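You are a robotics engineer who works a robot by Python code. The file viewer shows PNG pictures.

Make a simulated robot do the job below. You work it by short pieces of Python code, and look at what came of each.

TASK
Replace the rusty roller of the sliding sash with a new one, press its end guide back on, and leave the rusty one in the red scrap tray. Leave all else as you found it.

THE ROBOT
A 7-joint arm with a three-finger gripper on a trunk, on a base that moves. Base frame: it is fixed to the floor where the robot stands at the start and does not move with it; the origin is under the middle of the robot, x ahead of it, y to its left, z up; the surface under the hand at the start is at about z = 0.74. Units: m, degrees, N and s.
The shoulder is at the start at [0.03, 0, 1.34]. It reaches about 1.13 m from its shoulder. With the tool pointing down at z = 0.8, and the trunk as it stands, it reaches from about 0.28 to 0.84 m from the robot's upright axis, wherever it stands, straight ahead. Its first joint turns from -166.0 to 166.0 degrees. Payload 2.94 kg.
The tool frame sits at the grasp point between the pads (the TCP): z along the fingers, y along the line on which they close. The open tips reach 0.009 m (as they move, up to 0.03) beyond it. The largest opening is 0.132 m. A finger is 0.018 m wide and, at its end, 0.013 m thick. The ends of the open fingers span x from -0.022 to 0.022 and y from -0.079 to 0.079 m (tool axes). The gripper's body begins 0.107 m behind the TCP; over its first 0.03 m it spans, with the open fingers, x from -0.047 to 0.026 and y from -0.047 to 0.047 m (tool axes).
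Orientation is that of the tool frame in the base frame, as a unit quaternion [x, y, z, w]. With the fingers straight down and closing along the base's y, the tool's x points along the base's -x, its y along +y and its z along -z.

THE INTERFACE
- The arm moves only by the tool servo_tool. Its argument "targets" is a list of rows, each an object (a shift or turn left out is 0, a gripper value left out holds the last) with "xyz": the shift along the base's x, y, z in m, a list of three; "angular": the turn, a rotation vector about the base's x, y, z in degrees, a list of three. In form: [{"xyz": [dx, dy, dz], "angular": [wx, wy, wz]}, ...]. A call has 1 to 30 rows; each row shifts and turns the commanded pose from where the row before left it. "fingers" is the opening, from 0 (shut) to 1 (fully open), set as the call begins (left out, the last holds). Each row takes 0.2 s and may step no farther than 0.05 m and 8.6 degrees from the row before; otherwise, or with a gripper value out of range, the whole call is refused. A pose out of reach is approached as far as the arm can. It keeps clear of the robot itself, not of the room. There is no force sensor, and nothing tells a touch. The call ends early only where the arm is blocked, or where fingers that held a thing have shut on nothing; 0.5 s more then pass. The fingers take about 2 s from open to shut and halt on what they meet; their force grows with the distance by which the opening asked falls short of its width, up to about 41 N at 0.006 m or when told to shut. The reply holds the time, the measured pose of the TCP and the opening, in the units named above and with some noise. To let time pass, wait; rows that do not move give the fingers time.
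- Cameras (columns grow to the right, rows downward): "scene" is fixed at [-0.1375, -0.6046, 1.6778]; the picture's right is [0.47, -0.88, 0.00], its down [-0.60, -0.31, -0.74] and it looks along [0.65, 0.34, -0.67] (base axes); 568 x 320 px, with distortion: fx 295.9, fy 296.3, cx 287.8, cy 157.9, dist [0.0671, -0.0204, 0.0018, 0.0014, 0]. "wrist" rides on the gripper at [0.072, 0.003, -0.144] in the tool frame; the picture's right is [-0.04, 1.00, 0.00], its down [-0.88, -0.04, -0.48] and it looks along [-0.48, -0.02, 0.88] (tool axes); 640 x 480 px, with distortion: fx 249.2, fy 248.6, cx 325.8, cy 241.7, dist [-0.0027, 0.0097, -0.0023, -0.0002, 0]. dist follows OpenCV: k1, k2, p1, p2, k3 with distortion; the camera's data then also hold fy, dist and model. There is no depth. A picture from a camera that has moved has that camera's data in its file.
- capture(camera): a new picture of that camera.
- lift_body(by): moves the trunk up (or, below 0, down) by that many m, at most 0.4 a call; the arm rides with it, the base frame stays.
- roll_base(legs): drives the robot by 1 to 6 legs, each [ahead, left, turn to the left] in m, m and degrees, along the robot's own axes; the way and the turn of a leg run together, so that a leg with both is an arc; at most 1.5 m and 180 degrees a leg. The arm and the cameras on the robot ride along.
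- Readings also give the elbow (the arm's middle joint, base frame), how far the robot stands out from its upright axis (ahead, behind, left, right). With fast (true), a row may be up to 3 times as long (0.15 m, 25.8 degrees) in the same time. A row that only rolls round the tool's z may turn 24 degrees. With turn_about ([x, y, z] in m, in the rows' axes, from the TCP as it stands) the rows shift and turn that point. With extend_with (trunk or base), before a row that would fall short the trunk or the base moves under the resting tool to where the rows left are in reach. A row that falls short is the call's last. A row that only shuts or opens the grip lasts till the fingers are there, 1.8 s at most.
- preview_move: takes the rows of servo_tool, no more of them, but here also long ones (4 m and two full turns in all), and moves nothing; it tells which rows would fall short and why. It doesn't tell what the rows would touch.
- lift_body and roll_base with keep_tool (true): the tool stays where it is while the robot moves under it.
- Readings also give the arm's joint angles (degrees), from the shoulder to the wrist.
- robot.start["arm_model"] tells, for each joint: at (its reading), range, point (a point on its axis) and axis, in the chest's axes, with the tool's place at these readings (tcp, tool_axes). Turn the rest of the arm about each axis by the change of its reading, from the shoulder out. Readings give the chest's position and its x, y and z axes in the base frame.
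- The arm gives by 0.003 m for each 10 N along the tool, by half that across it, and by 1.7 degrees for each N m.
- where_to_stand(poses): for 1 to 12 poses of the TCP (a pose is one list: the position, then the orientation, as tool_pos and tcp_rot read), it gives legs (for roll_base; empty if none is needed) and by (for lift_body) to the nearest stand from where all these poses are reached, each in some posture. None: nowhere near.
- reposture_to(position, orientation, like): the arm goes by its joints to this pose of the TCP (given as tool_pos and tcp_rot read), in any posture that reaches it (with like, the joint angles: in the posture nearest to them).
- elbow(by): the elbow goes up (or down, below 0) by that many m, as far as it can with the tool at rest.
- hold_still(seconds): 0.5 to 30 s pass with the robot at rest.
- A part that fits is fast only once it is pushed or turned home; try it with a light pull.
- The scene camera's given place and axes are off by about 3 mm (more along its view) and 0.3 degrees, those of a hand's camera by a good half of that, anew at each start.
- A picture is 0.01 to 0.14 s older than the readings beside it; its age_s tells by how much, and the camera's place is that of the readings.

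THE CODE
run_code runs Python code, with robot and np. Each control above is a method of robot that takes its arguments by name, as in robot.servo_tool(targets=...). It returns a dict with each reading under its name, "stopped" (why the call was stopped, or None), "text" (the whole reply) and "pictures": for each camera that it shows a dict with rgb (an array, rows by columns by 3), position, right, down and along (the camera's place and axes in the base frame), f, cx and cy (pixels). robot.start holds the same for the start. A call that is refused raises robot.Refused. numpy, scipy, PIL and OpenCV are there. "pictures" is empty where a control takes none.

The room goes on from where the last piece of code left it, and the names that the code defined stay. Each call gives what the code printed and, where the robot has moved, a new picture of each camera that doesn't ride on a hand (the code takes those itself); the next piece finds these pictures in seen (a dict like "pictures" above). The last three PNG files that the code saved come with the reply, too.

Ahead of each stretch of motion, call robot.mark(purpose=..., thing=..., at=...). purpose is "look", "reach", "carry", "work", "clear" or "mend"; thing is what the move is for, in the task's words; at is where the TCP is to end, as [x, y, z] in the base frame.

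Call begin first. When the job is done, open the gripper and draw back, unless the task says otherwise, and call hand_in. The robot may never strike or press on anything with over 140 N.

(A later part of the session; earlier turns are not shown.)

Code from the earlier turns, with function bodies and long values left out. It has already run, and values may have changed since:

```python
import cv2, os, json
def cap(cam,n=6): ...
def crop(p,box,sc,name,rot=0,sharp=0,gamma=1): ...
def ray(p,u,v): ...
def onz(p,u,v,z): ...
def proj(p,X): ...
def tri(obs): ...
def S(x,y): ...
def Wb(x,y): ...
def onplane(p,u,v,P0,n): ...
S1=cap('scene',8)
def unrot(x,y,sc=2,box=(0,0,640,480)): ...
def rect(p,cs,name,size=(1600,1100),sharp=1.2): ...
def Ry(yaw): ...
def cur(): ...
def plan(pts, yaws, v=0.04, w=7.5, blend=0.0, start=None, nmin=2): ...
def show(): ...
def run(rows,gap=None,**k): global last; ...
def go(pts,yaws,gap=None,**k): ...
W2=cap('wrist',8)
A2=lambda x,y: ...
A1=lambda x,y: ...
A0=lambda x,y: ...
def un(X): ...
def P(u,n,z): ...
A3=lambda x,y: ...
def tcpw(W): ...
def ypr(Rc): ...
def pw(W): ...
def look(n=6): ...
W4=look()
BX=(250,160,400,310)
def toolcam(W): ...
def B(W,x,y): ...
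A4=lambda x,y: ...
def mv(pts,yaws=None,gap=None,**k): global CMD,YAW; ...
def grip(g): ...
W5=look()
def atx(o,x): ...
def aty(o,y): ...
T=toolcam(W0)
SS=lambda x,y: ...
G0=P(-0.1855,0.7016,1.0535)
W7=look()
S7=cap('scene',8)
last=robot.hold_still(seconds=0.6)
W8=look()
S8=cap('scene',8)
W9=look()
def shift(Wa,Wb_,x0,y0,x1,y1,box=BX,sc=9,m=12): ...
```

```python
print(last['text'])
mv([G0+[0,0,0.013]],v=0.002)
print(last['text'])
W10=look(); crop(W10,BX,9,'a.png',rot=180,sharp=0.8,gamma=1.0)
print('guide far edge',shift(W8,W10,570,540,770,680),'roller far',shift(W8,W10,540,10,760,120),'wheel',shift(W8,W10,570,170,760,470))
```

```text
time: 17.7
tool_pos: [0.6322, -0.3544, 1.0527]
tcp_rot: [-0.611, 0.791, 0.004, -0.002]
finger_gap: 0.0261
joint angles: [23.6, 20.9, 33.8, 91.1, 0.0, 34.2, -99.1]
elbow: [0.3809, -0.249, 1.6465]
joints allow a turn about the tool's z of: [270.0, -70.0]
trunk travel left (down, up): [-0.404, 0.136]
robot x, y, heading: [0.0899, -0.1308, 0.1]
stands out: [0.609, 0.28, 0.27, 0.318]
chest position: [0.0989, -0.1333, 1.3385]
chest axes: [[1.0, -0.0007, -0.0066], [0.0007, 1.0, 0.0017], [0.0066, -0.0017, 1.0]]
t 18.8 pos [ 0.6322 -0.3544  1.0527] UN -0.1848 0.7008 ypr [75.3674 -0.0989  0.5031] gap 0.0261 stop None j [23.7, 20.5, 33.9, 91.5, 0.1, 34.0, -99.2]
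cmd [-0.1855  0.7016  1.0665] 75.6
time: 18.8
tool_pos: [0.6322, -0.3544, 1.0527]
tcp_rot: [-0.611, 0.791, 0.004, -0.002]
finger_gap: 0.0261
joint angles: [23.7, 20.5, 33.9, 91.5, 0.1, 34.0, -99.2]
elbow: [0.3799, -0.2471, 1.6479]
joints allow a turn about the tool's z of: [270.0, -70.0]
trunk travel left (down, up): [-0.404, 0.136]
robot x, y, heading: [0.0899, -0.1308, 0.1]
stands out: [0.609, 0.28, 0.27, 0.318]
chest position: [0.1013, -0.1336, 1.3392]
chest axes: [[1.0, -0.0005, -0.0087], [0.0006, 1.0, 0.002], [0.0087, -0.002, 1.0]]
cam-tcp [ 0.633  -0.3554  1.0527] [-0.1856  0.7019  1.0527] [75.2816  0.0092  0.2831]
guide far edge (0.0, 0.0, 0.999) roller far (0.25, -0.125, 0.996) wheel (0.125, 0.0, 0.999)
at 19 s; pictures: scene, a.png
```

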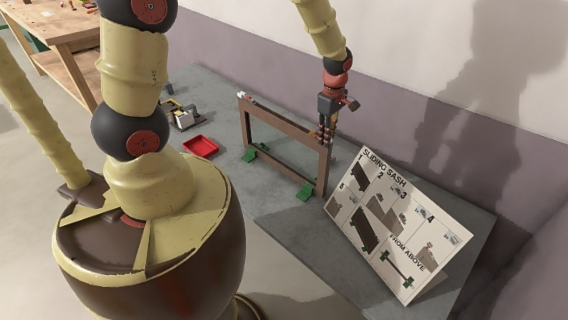

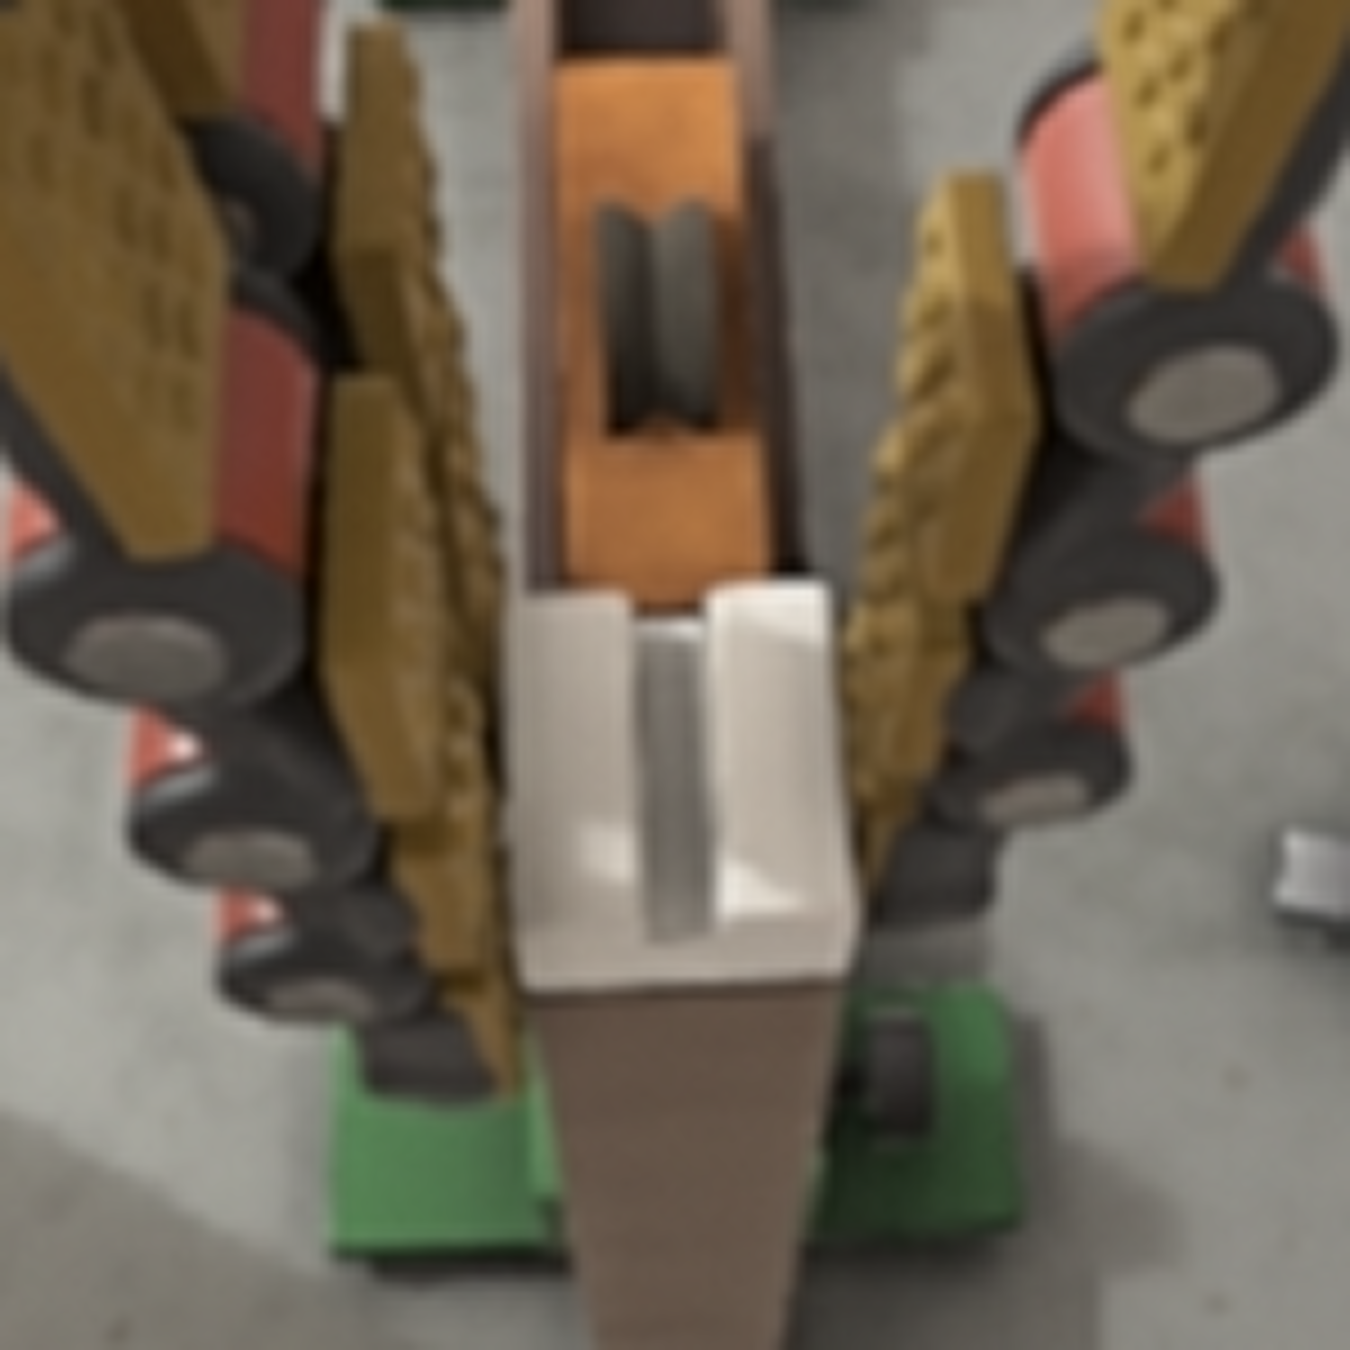

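```python
for n,b in dict(thumbcap1=(1090,320,1310,470),thumbcap2=(1010,570,1200,690),thumbcap3=(950,750,1140,850),thumbtip=(880,820,1020,950),nearcap1=(40,590,270,720),nearcap2=(160,800,350,910),nearcap3=(210,950,410,1040),neartip=(345,1030,525,1130)).items():
    print(n,shift(W5,W8,*b,m=4),shift(W8,W10,*b,m=4))
print('feet',shift(W5,W8,300,1150,640,1300,m=4),shift(W5,W8,760,950,1060,1280,m=4))
def prof(W,v0,v1,u0=295,u1=355): return W['rgb'][v0:v1,u0:u1].mean(0)
crop(W7,(300,185,350,225),28,'a.png',rot=180,sharp=0.5)
crop(W2,(300,225,345,270),28,'b.png',rot=180,sharp=0.5)
```

```text
thumbcap1 (-0.5, 0.0, 0.998) (0.0, 0.0, 0.999)
thumbcap2 (-0.375, 0.0, 0.998) (0.0, 0.0, 1.0)
thumbcap3 (-0.375, 0.0, 0.998) (0.0, 0.0, 1.0)
thumbtip (-0.375, 0.0, 0.999) (0.0, 0.0, 1.0)
nearcap1 (0.75, 0.0, 0.998) (0.0, 0.0, 1.0)
nearcap2 (0.5, 0.0, 0.997) (0.0, 0.0, 0.999)
nearcap3 (0.5, 0.0, 0.994) (-0.125, 0.0, 0.998)
neartip (0.5, 0.0, 0.988) (-0.125, 0.0, 0.999)
feet (0.25, 0.375, 0.991) (-0.625, 1.875, 0.989)
at 19 s; pictures: a.png, b.png
```

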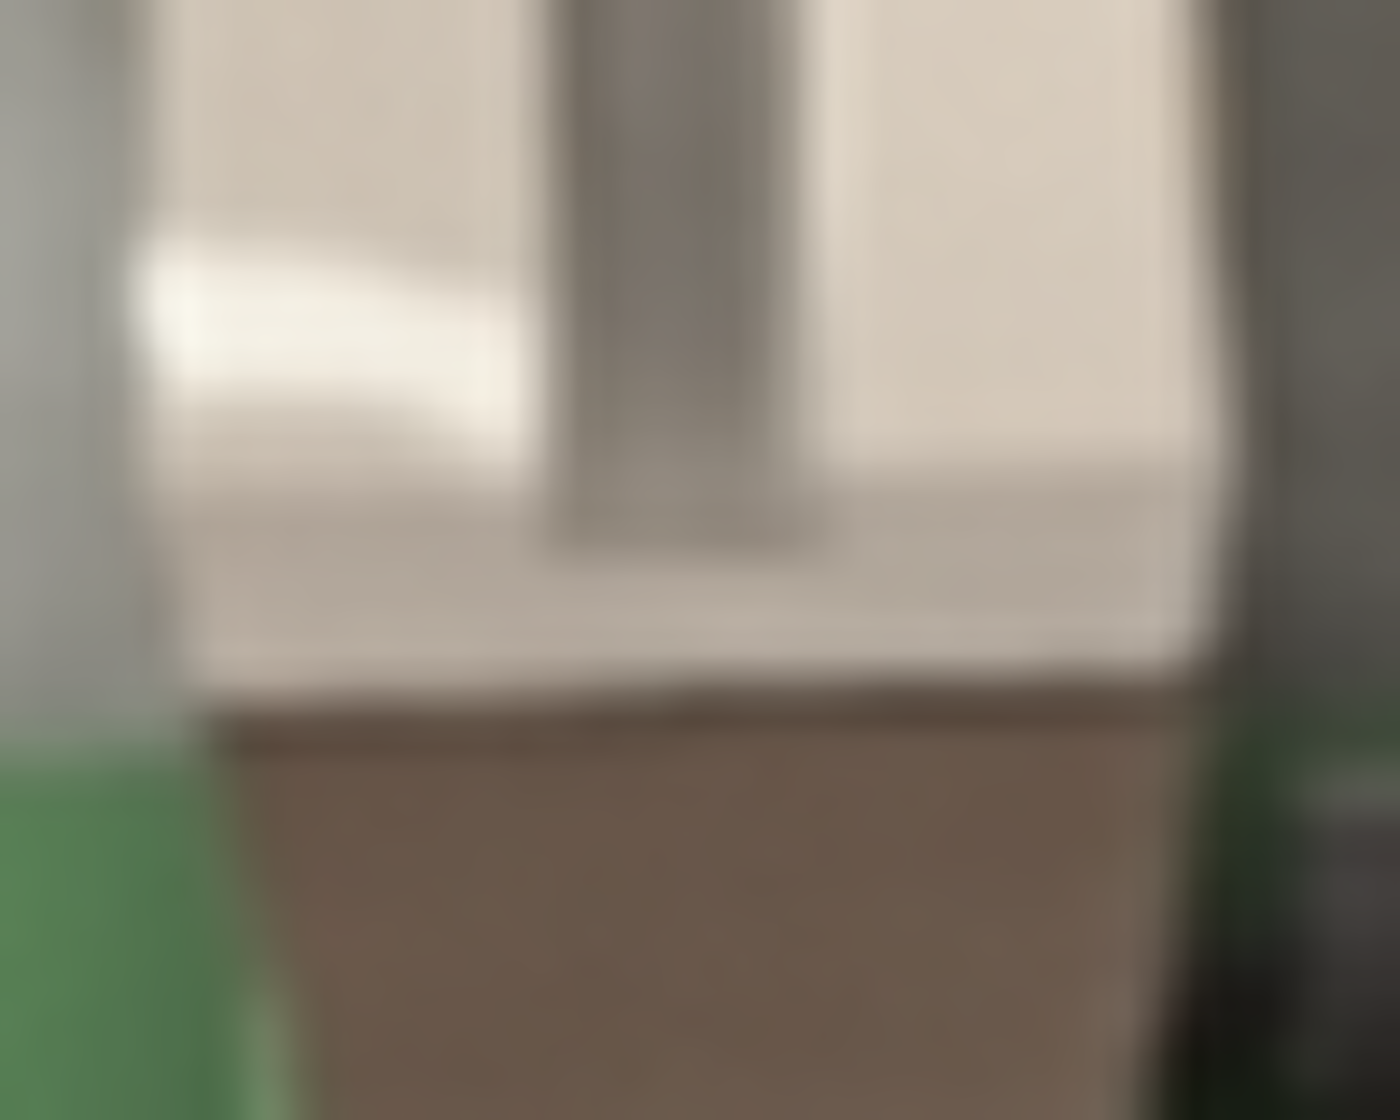

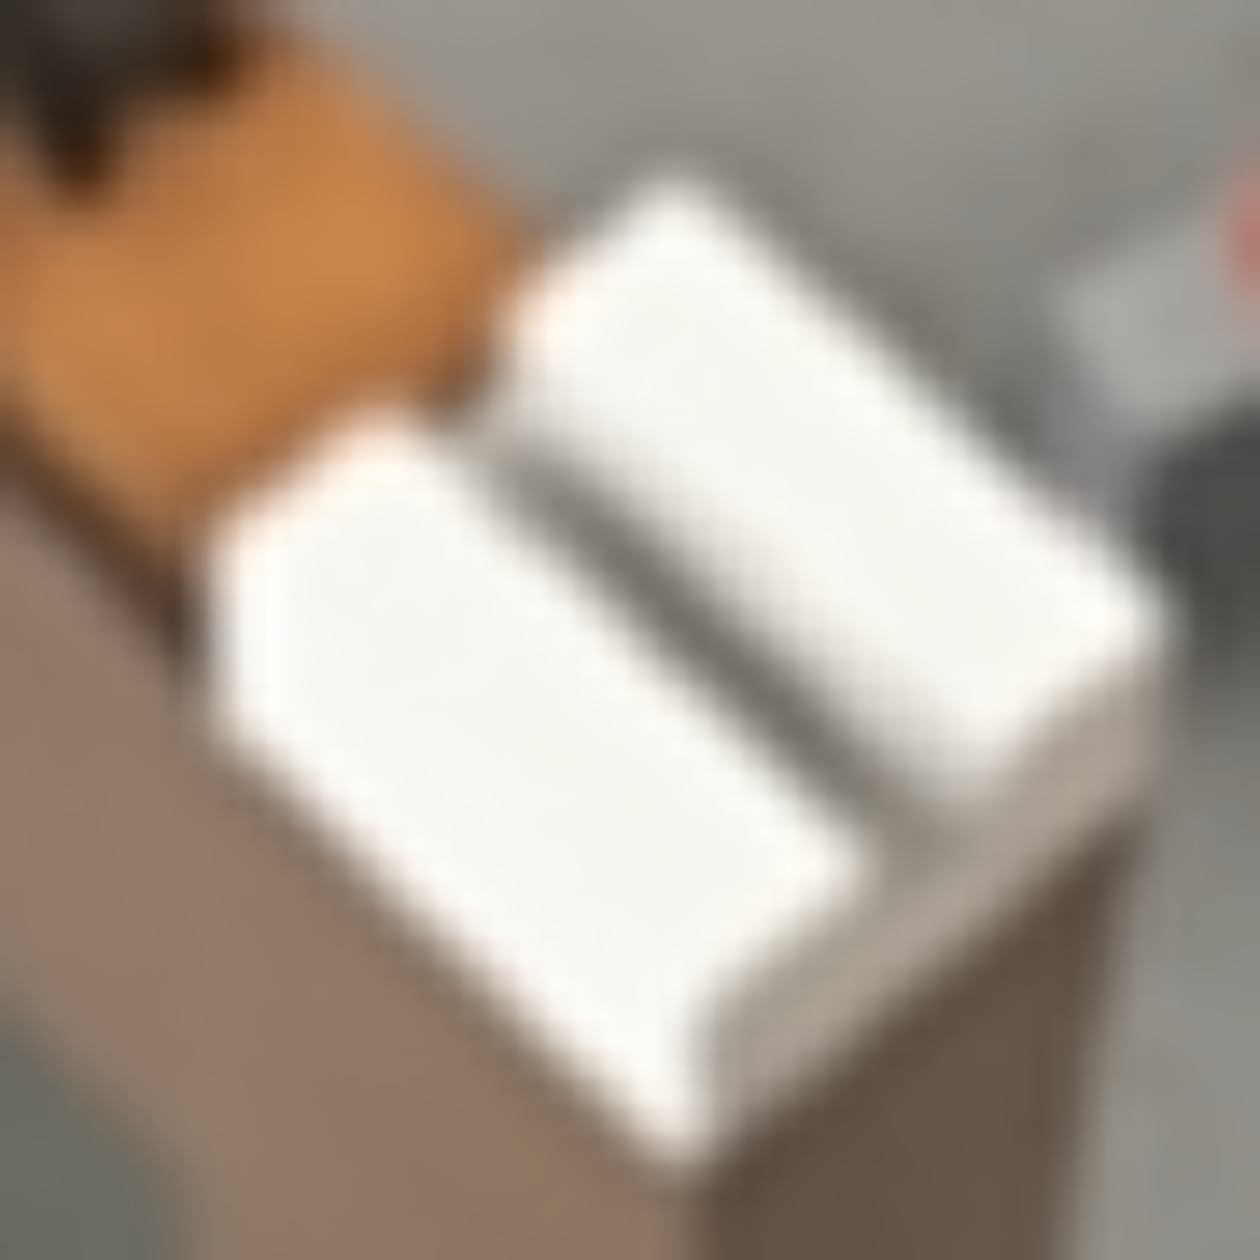

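```python
mv([G0+[0,0,0.018]],v=0.002)
print(last['chest axes'],last['chest position'])
W11=look(); crop(W11,BX,9,'a.png',rot=180,sharp=0.8,gamma=1.0)
print('guide far edge',shift(W8,W11,570,540,770,680),'roller far',shift(W8,W11,540,10,760,120,m=18),'cap',shift(W8,W11,40,590,270,720,m=4))
```

```text
t 20.0 pos [ 0.6323 -0.3544  1.0528] UN -0.1848 0.7009 ypr [75.2066 -0.0982  0.5031] gap 0.0256 stop None j [23.7, 20.1, 33.9, 91.9, 0.2, 34.0, -99.2]
cmd [-0.1855  0.7016  1.0715] 75.6
[[0.9999, -0.0006, -0.0104], [0.0007, 1.0, 0.0029], [0.0104, -0.0029, 0.9999]] [0.1037, -0.1343, 1.3378]
cam-tcp [ 0.6335 -0.3555  1.0536] [-0.1856  0.7023  1.0536] [75.2997 -0.1175  0.5043]
guide far edge (0.125, 0.0, 0.998) roller far (0.375, -0.25, 0.994) cap (0.0, 0.0, 1.0)
at 20 s; pictures: scene, a.png
```

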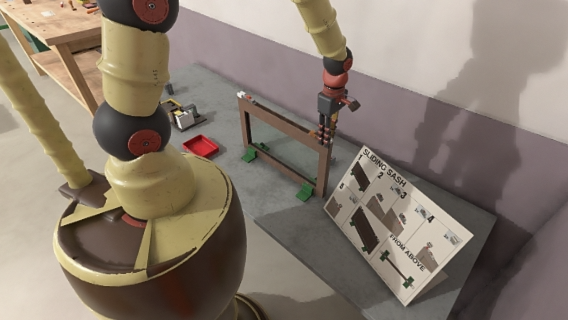

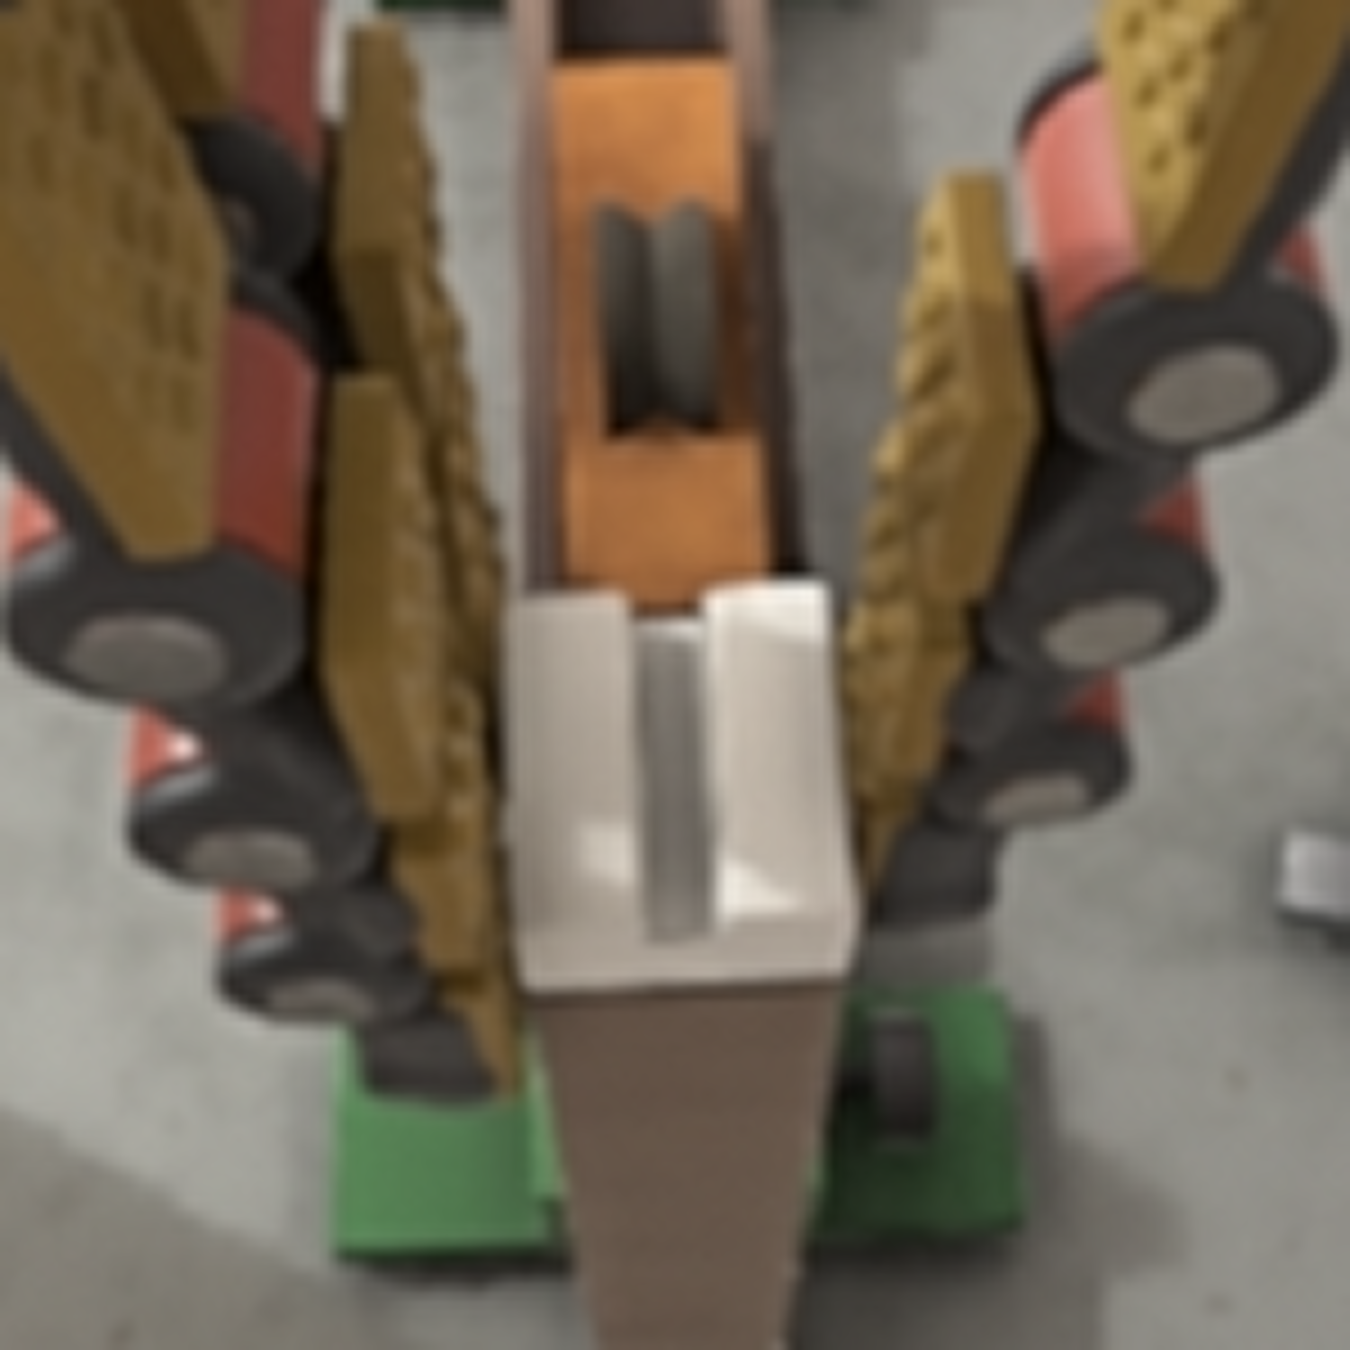

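```python
G1=P(-0.1855,0.7016,1.0563)
robot.mark(purpose='mend',thing='end guide',at=list(map(float,G1)))
mv([G1],v=0.008)
grip(0.032)
W12=look()
grip(0)
W13=look(); crop(W13,BX,9,'a.png',rot=180,sharp=0.8,gamma=1.0)
FP=dict(thumbcap1=(1090,320,1310,470),thumbtip=(880,820,1020,950),nearcap1=(40,590,270,720),neartip=(345,1030,525,1130))
for n,b in FP.items(): print(n,shift(W5,W13,*b,m=4),shift(W8,W13,*b,m=4))
print('guide far edge',shift(W8,W13,570,540,770,680),'roller far',shift(W8,W13,540,10,760,120,m=18))
print('W5 guide far edge',shift(W8,W5,570,540,770,680),'roller far',shift(W8,W5,540,10,760,120,m=18))
```

```text
t 21.0 pos [ 0.6323 -0.3544  1.0529] UN -0.1848 0.7009 ypr [75.2066 -0.0982  0.5031] gap 0.0259 stop None j [23.7, 21.1, 33.7, 90.9, 0.2, 34.4, -99.1]
cmd [-0.1855  0.7016  1.0563] 75.6
t 22.4 pos [ 0.6331 -0.3565  1.0567] UN -0.1866 0.7022 ypr [75.6193 -0.0203 -0.1608] gap 0.0317 stop None j [23.8, 20.8, 33.7, 91.0, 0.3, 34.0, -99.8]
cam-tcp [ 0.6336 -0.3576  1.0562] [-0.1875  0.703   1.0562] [75.7133 -0.0346 -0.2865]
t 23.6 pos [ 0.6321 -0.3543  1.056 ] UN -0.1847 0.7007 ypr [75.6194 -0.2513 -0.05  ] gap 0.0261 stop None j [23.8, 20.8, 33.7, 91.0, 0.4, 34.1, -99.7]
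cam-tcp [ 0.6335 -0.3561  1.0563] [-0.1861  0.7025  1.0563] [75.3889 -0.1707 -0.1254]
thumbcap1 (-0.5, 0.0, 0.998) (0.0, 0.0, 0.999)
thumbtip (-0.375, 0.0, 0.995) (-0.125, 0.0, 0.993)
nearcap1 (0.75, 0.0, 0.998) (0.0, 0.0, 0.999)
neartip (0.625, 0.0, 0.991) (0.25, 0.0, 0.987)
guide far edge (0.125, -2.125, 0.982) roller far (-0.125, -2.125, 0.998)
W5 guide far edge (0.0, -3.875, 0.973) roller far (-0.25, -4.375, 0.997)
at 24 s; pictures: scene, a.png
```

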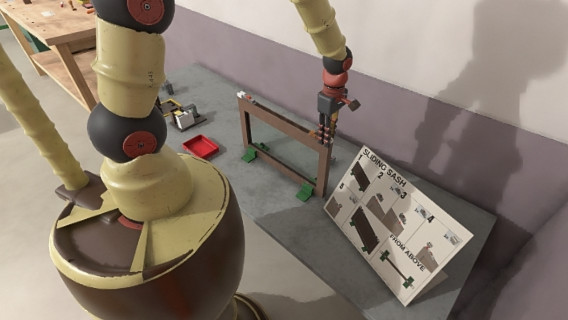

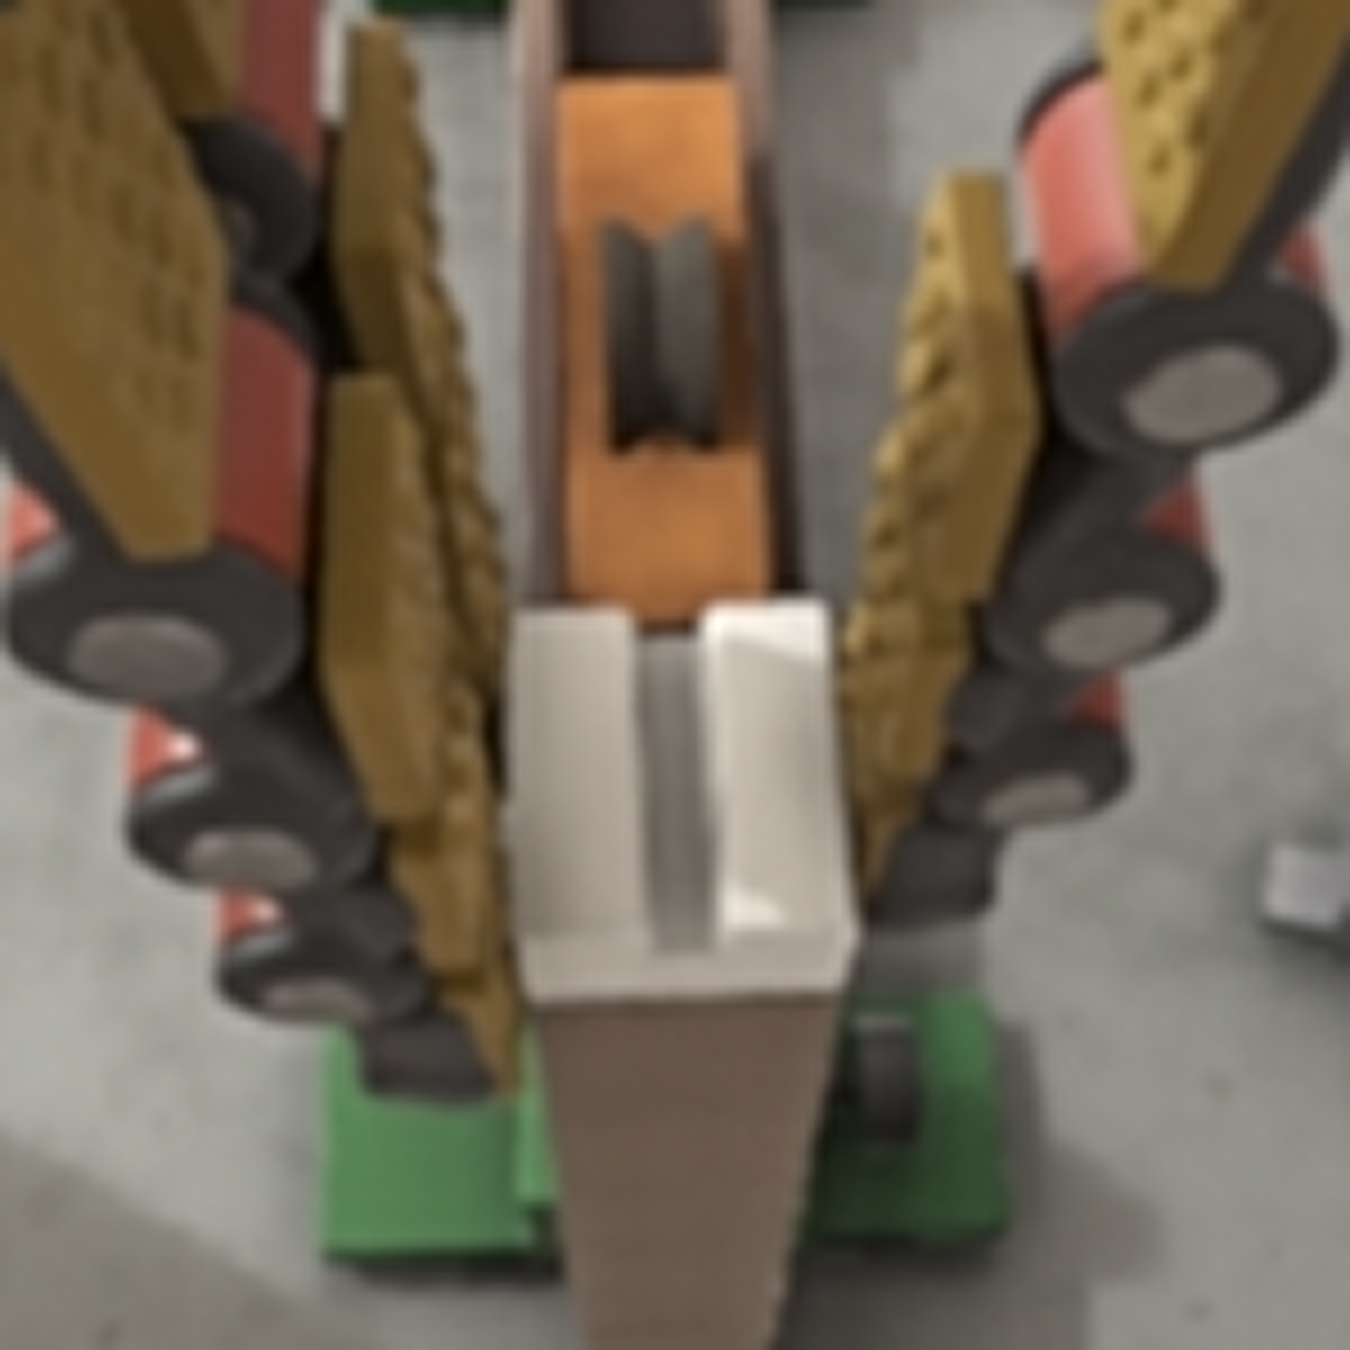

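```python
robot.mark(purpose='work',thing='end guide',at=list(map(float,G1+[0,0,0.035])))
mv([G1+[0,0,0.010]],v=0.002)
W14=look(); crop(W14,BX,9,'a.png',rot=180,sharp=0.8,gamma=1.0)
print(last['chest axes'])
def cmpg(Wa,Wc): print('guide far edge',shift(Wa,Wc,570,550,770,690),'bottom edge',shift(Wa,Wc,560,960,880,1040),'roller far',shift(Wa,Wc,540,20,760,140,m=18),'cap',shift(Wa,Wc,40,590,270,720,m=4))
cmpg(W13,W14)
```

```text
t 25.4 pos [ 0.6321 -0.3543  1.056 ] UN -0.1847 0.7007 ypr [75.2068 -0.2307  0.1117] gap 0.0261 stop None j [23.8, 20.2, 33.9, 91.6, 0.5, 33.9, -99.6]
cmd [-0.1855  0.7016  1.0663] 75.6
cam-tcp [ 0.6335 -0.3561  1.0563] [-0.1861  0.7024  1.0563] [75.2443 -0.2055 -0.0649]
[[1.0, -0.0007, -0.0072], [0.0007, 1.0, 0.0021], [0.0072, -0.0021, 1.0]]
guide far edge (0.125, 0.0, 0.999) bottom edge (0.0, 0.0, 1.0) roller far (0.5, -0.125, 0.993) cap (0.0, 0.0, 1.0)
at 25 s; pictures: scene, a.png
```

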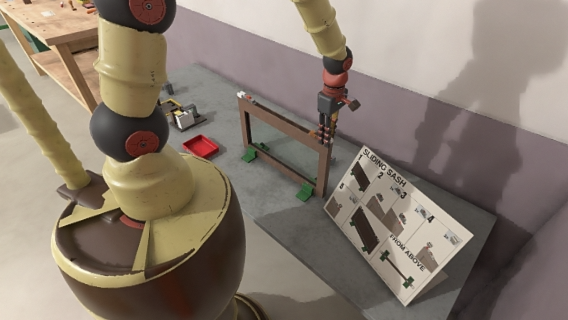

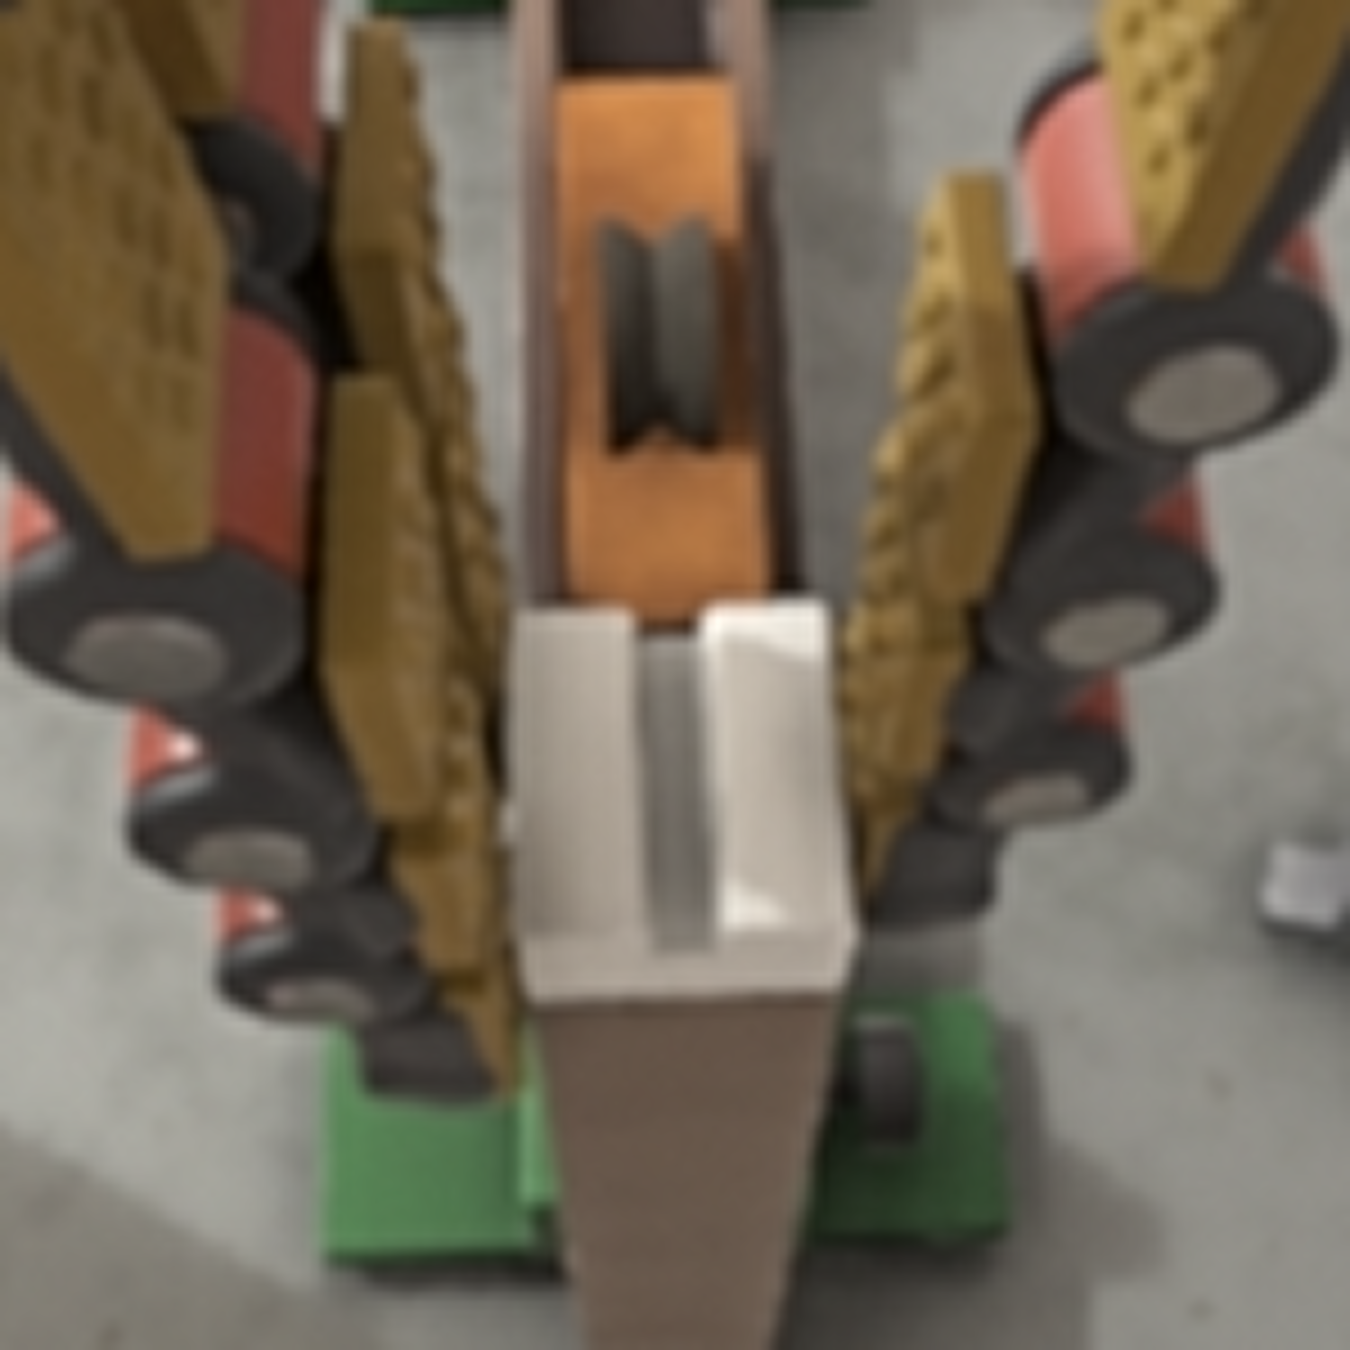

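```python
from scipy.ndimage import map_coordinates
from scipy.optimize import least_squares
from scipy.special import erf
def edge(W,p,n,h=3.0,gam=1.0):
    t=np.arange(-h,h+.01,0.25); xy=np.array(p)[None]+t[:,None]*np.array(n)[None]
    I=np.stack([map_coordinates((W['rgb'][...,c]/255)**gam,[xy[:,1],xy[:,0]],order=1) for c in range(3)],1)
    a,b=I[:3].mean(0),I[-3:].mean(0); f=(I-a)@(b-a)/((b-a)@(b-a))
    rs=least_squares(lambda q:0.5+0.5*erf((t-q[0])/q[1])-f,[0,1.2],bounds=([-h,.3],[h,3]))
    return np.array(p)+rs.x[0]*np.array(n),np.linalg.norm(b-a),rs.x[1]
def line(W,a,b,k=12,h=3.0,gam=1.0):
    a,b=np.array(a,float),np.array(b,float)
    for it in range(2):
        d=(b-a)/np.linalg.norm(b-a); n=np.array([-d[1],d[0]]); ss=np.linspace(0,1,k)
        es=[edge(W,a+(b-a)*s_,n,h,gam) for s_ in ss]
        off=np.array([(e[0]-a)@n for e in es]); wt=np.array([e[1] for e in es])
        c=np.polyfit(ss,off,1,w=wt); a,b=a+n*c[1],b+n*(c[0]+c[1])
    return a,b,float(np.std(off-np.polyval(c,ss)))
def isect(l1,l2):
    x=np.cross(np.cross([*l1[0],1],[*l1[1],1]),np.cross([*l2[0],1],[*l2[1],1])); return x[:2]/x[2]
ub=lambda x,y:unrot(x,y,9,BX)
for nm,W,L in [('W7',W7,dict(l=[(522,1015),(565,1200)],r=[(832,1010),(803,1200)],b=[(550,986),(800,982)],gl=[(498,620),(498,830)],gr=[(829,720),(842,890)],t=[(520,597),(800,587)])),('W4',W4,dict(l=[(510,1035),(548,1220)],r=[(810,1030),(782,1220)],b=[(540,1008),(790,1002)],gl=[(493,660),(493,920)],gr=[(812,770),(823,920)],t=[(520,629),(780,622)]))]:
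  for gam in (1,2.2):
    l={k:line(W,ub(*v[0]),ub(*v[1]),gam=gam,h=2.5) for k,v in L.items()}
    c=[isect(l['l'],l['b']),isect(l['r'],l['b'])]
    X=[onz(T,*x,0.03) for x in c]; wd=X[0][1]-X[1][1]
    wl=np.mean([onz(T,*x,0.015)[1] for x in l['gl'][:2]])-np.mean([onz(T,*x,0.015)[1] for x in l['gr'][:2]])
    print(nm,gam,'sash w at .03',round(wd,5),'z if 26',round(0.1737*0.026/wd-0.1437,4),'guide w at .015',round(wl,5),'z if 26',round(0.1587*0.026/wl-0.1437,4),[round(v[2],2) for v in l.values()])
S14=cap('scene',20); crop(S14,(312,125,340,153),36,'a.png',sharp=0.6,gamma=0.7); crop(S1,(312,125,340,153),36,'b.png',sharp=0.6,gamma=0.7)
```

```text
W7 1 sash w at .03 0.02592 z if 26 0.0306 guide w at .015 0.02588 z if 26 0.0157 [0.24, 0.2, 0.09, 0.16, 0.04, 0.37]
W7 2.2 sash w at .03 0.02589 z if 26 0.0307 guide w at .015 0.02564 z if 26 0.0172 [0.25, 0.24, 0.08, 0.16, 0.04, 0.27]
W4 1 sash w at .03 0.02537 z if 26 0.0343 guide w at .015 0.0248 z if 26 0.0227 [0.18, 0.31, 0.07, 0.08, 0.04, 0.27]
W4 2.2 sash w at .03 0.02539 z if 26 0.0342 guide w at .015 0.02457 z if 26 0.0242 [0.17, 0.34, 0.07, 0.08, 0.03, 0.21]
at 25 s; pictures: a.png, b.png
```

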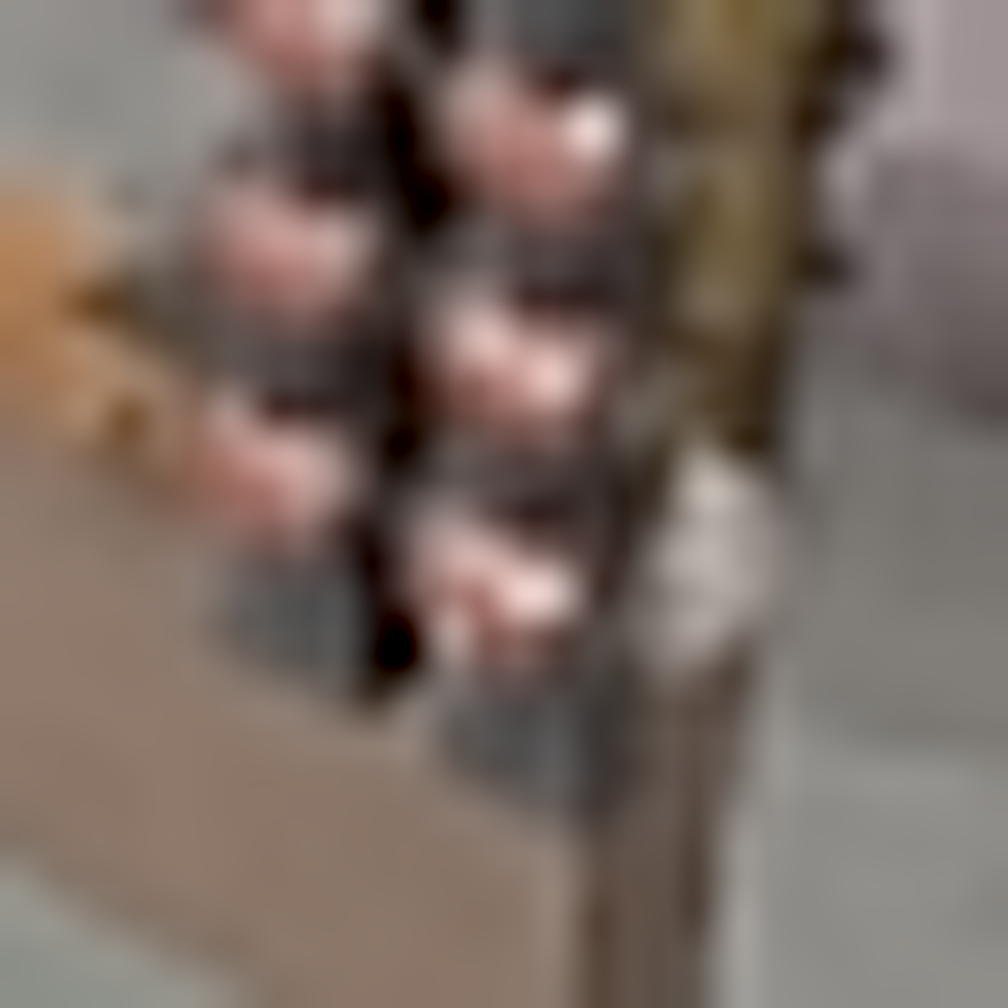

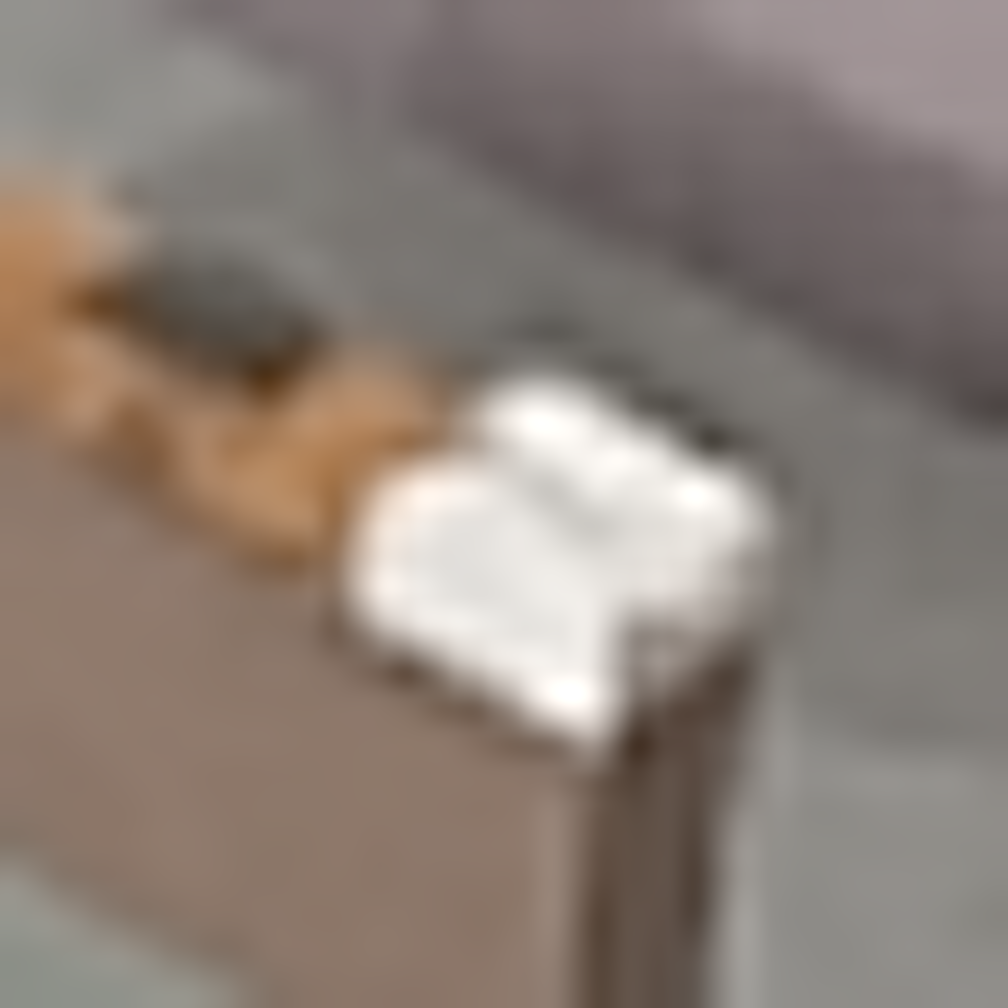

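```python
mv([G1+[0,0,0.017]],v=0.002)
W15=look(); crop(W15,BX,9,'a.png',rot=180,sharp=0.8,gamma=1.0)
print(last['chest axes'])
cmpg(W13,W15)
```

```text
t 26.8 pos [ 0.6322 -0.3544  1.0562] UN -0.1848 0.7008 ypr [75.1367 -0.3911  0.1327] gap 0.0261 stop None j [23.8, 19.7, 34.0, 92.0, 0.6, 33.9, -99.6]
cmd [-0.1855  0.7016  1.0733] 75.6
cam-tcp [ 0.6331 -0.356   1.0568] [-0.1862  0.7021  1.0568] [75.1138 -0.4369  0.0333]
[[1.0, -0.0007, -0.0095], [0.0007, 1.0, 0.0031], [0.0095, -0.0031, 1.0]]
guide far edge (0.0, 0.0, 0.999) bottom edge (0.0, 0.0, 0.998) roller far (0.5, -0.25, 0.996) cap (0.0, 0.0, 0.999)
at 27 s; pictures: scene, a.png
```

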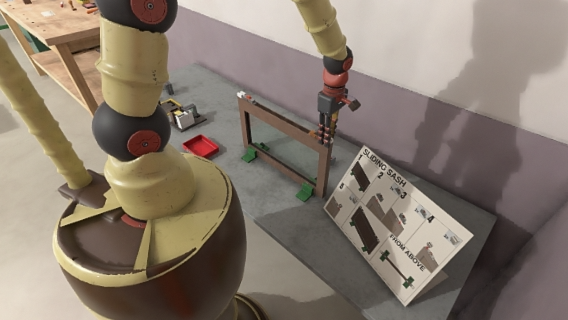

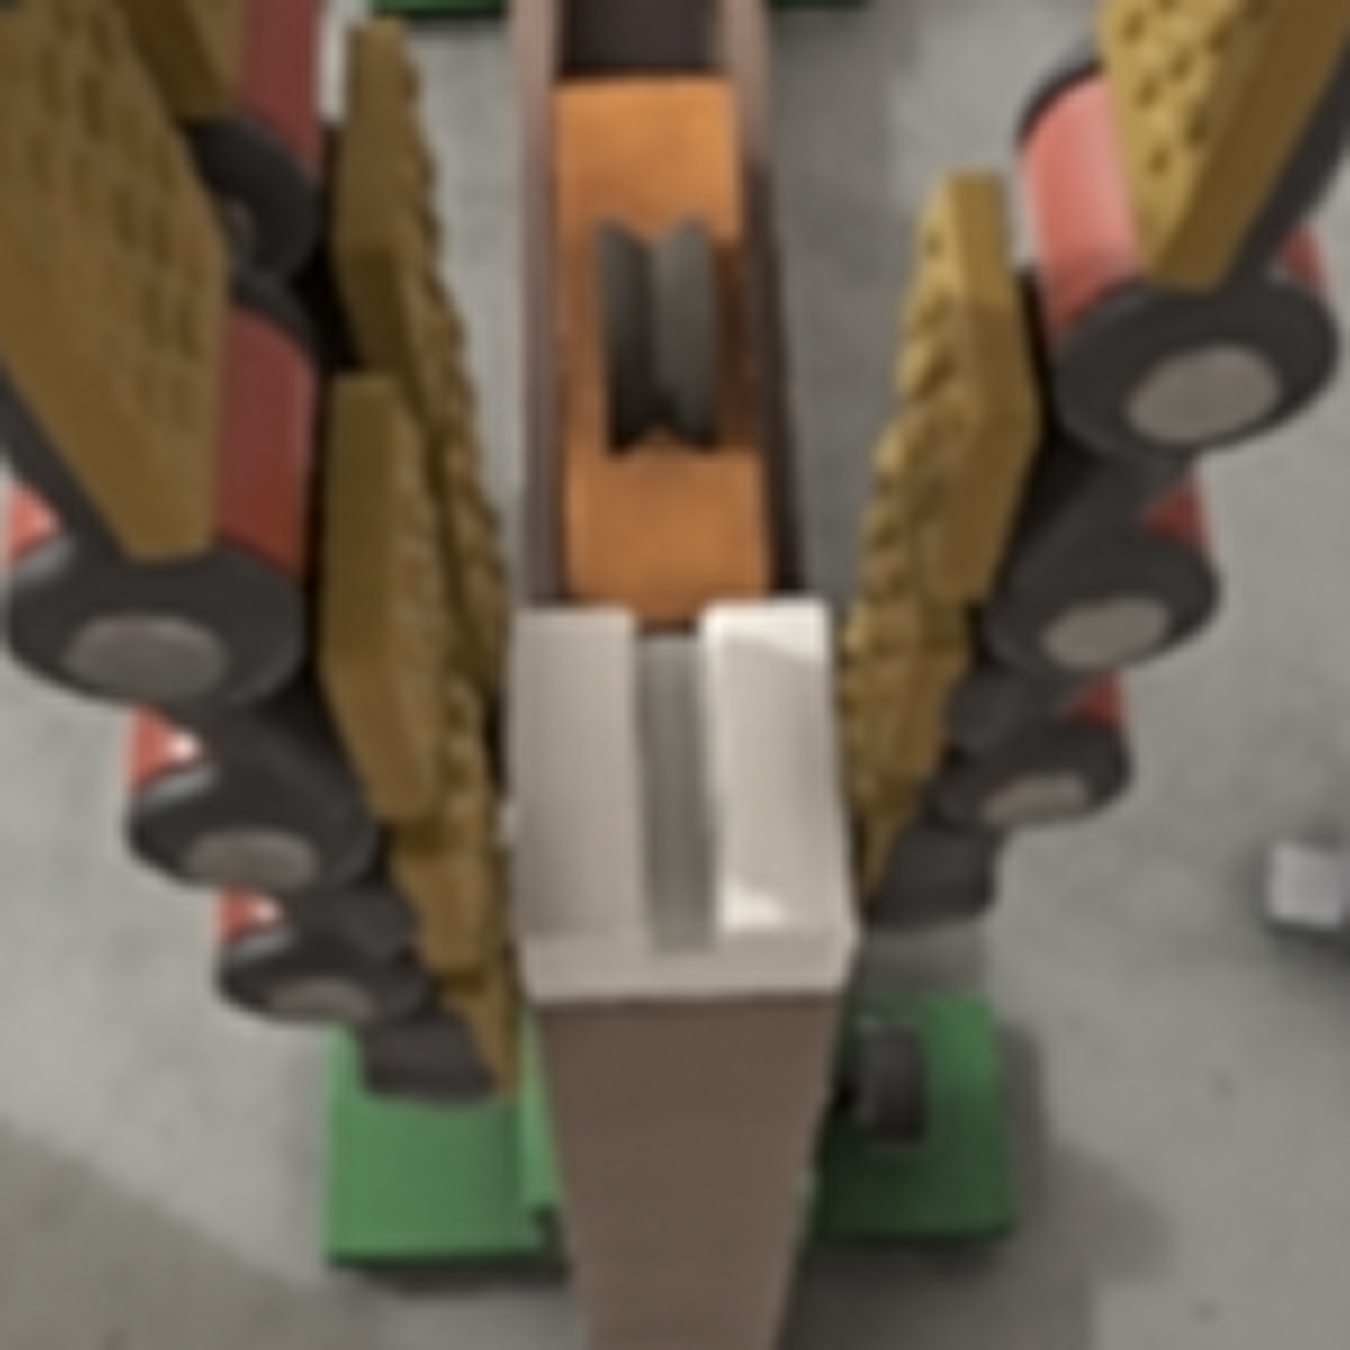

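```python
G2=P(-0.1855,0.7016,1.0602)
robot.mark(purpose='mend',thing='end guide',at=list(map(float,G2)))
mv([G2],[75.4],v=0.008)
grip(0.032)
W16=look()
grip(0)
W17=look(); crop(W17,BX,9,'a.png',rot=180,sharp=0.8,gamma=1.0)
for n,b in FP.items(): print(n,shift(W5,W17,*b,m=4),shift(W8,W17,*b,m=4))
cmpg(W5,W17); cmpg(W16,W17)
S17=cap('scene',20); crop(S17,(312,125,340,153),36,'b.png',sharp=0.6,gamma=0.7)
```

```text
t 27.9 pos [ 0.6322 -0.3544  1.0565] UN -0.1848 0.7008 ypr [75.1371 -0.3212  0.0419] gap 0.0261 stop None j [23.9, 20.6, 33.8, 91.2, 0.7, 34.2, -99.7]
cmd [-0.1855  0.7016  1.0602] 75.4
t 28.7 pos [ 0.6374 -0.3562  1.0665] UN -0.1853 0.7063 ypr [75.6193  0.0094 -0.5729] gap 0.0325 stop None j [23.7, 20.5, 33.2, 90.7, 0.2, 35.0, -99.5]
cam-tcp [ 0.6376 -0.3574  1.0657] [-0.1864  0.7067  1.0657] [75.5875  0.0633 -0.5127]
t 29.5 pos [ 0.634  -0.3572  1.0657] UN -0.1871 0.7032 ypr [75.4586  0.0906  0.0701] gap 0.0268 stop None j [23.6, 20.7, 33.1, 90.6, -0.1, 35.5, -99.1]
cam-tcp [ 0.634  -0.3575  1.0665] [-0.1874  0.7033  1.0665] [75.5255  0.1155 -0.0195]
thumbcap1 (-0.625, 0.0, 0.997) (-0.125, 0.0, 0.998)
thumbtip (-0.5, 0.0, 0.985) (-0.125, 0.0, 0.982)
nearcap1 (0.875, 0.0, 0.999) (0.125, 0.0, 0.999)
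neartip (0.875, 0.0, 0.972) (0.25, 0.0, 0.966)
guide far edge (-0.25, -2.75, 0.891) bottom edge (1.125, -1.625, 0.969) roller far (1.875, -4.375, 0.996) cap (0.875, 0.0, 0.999)
guide far edge (-3.375, 0.25, 0.993) bottom edge (-3.625, 0.125, 0.997) roller far (-3.125, 0.25, 0.983) cap (-4.0, 0.75, 0.774)
at 30 s; pictures: scene, a.png, b.png
```

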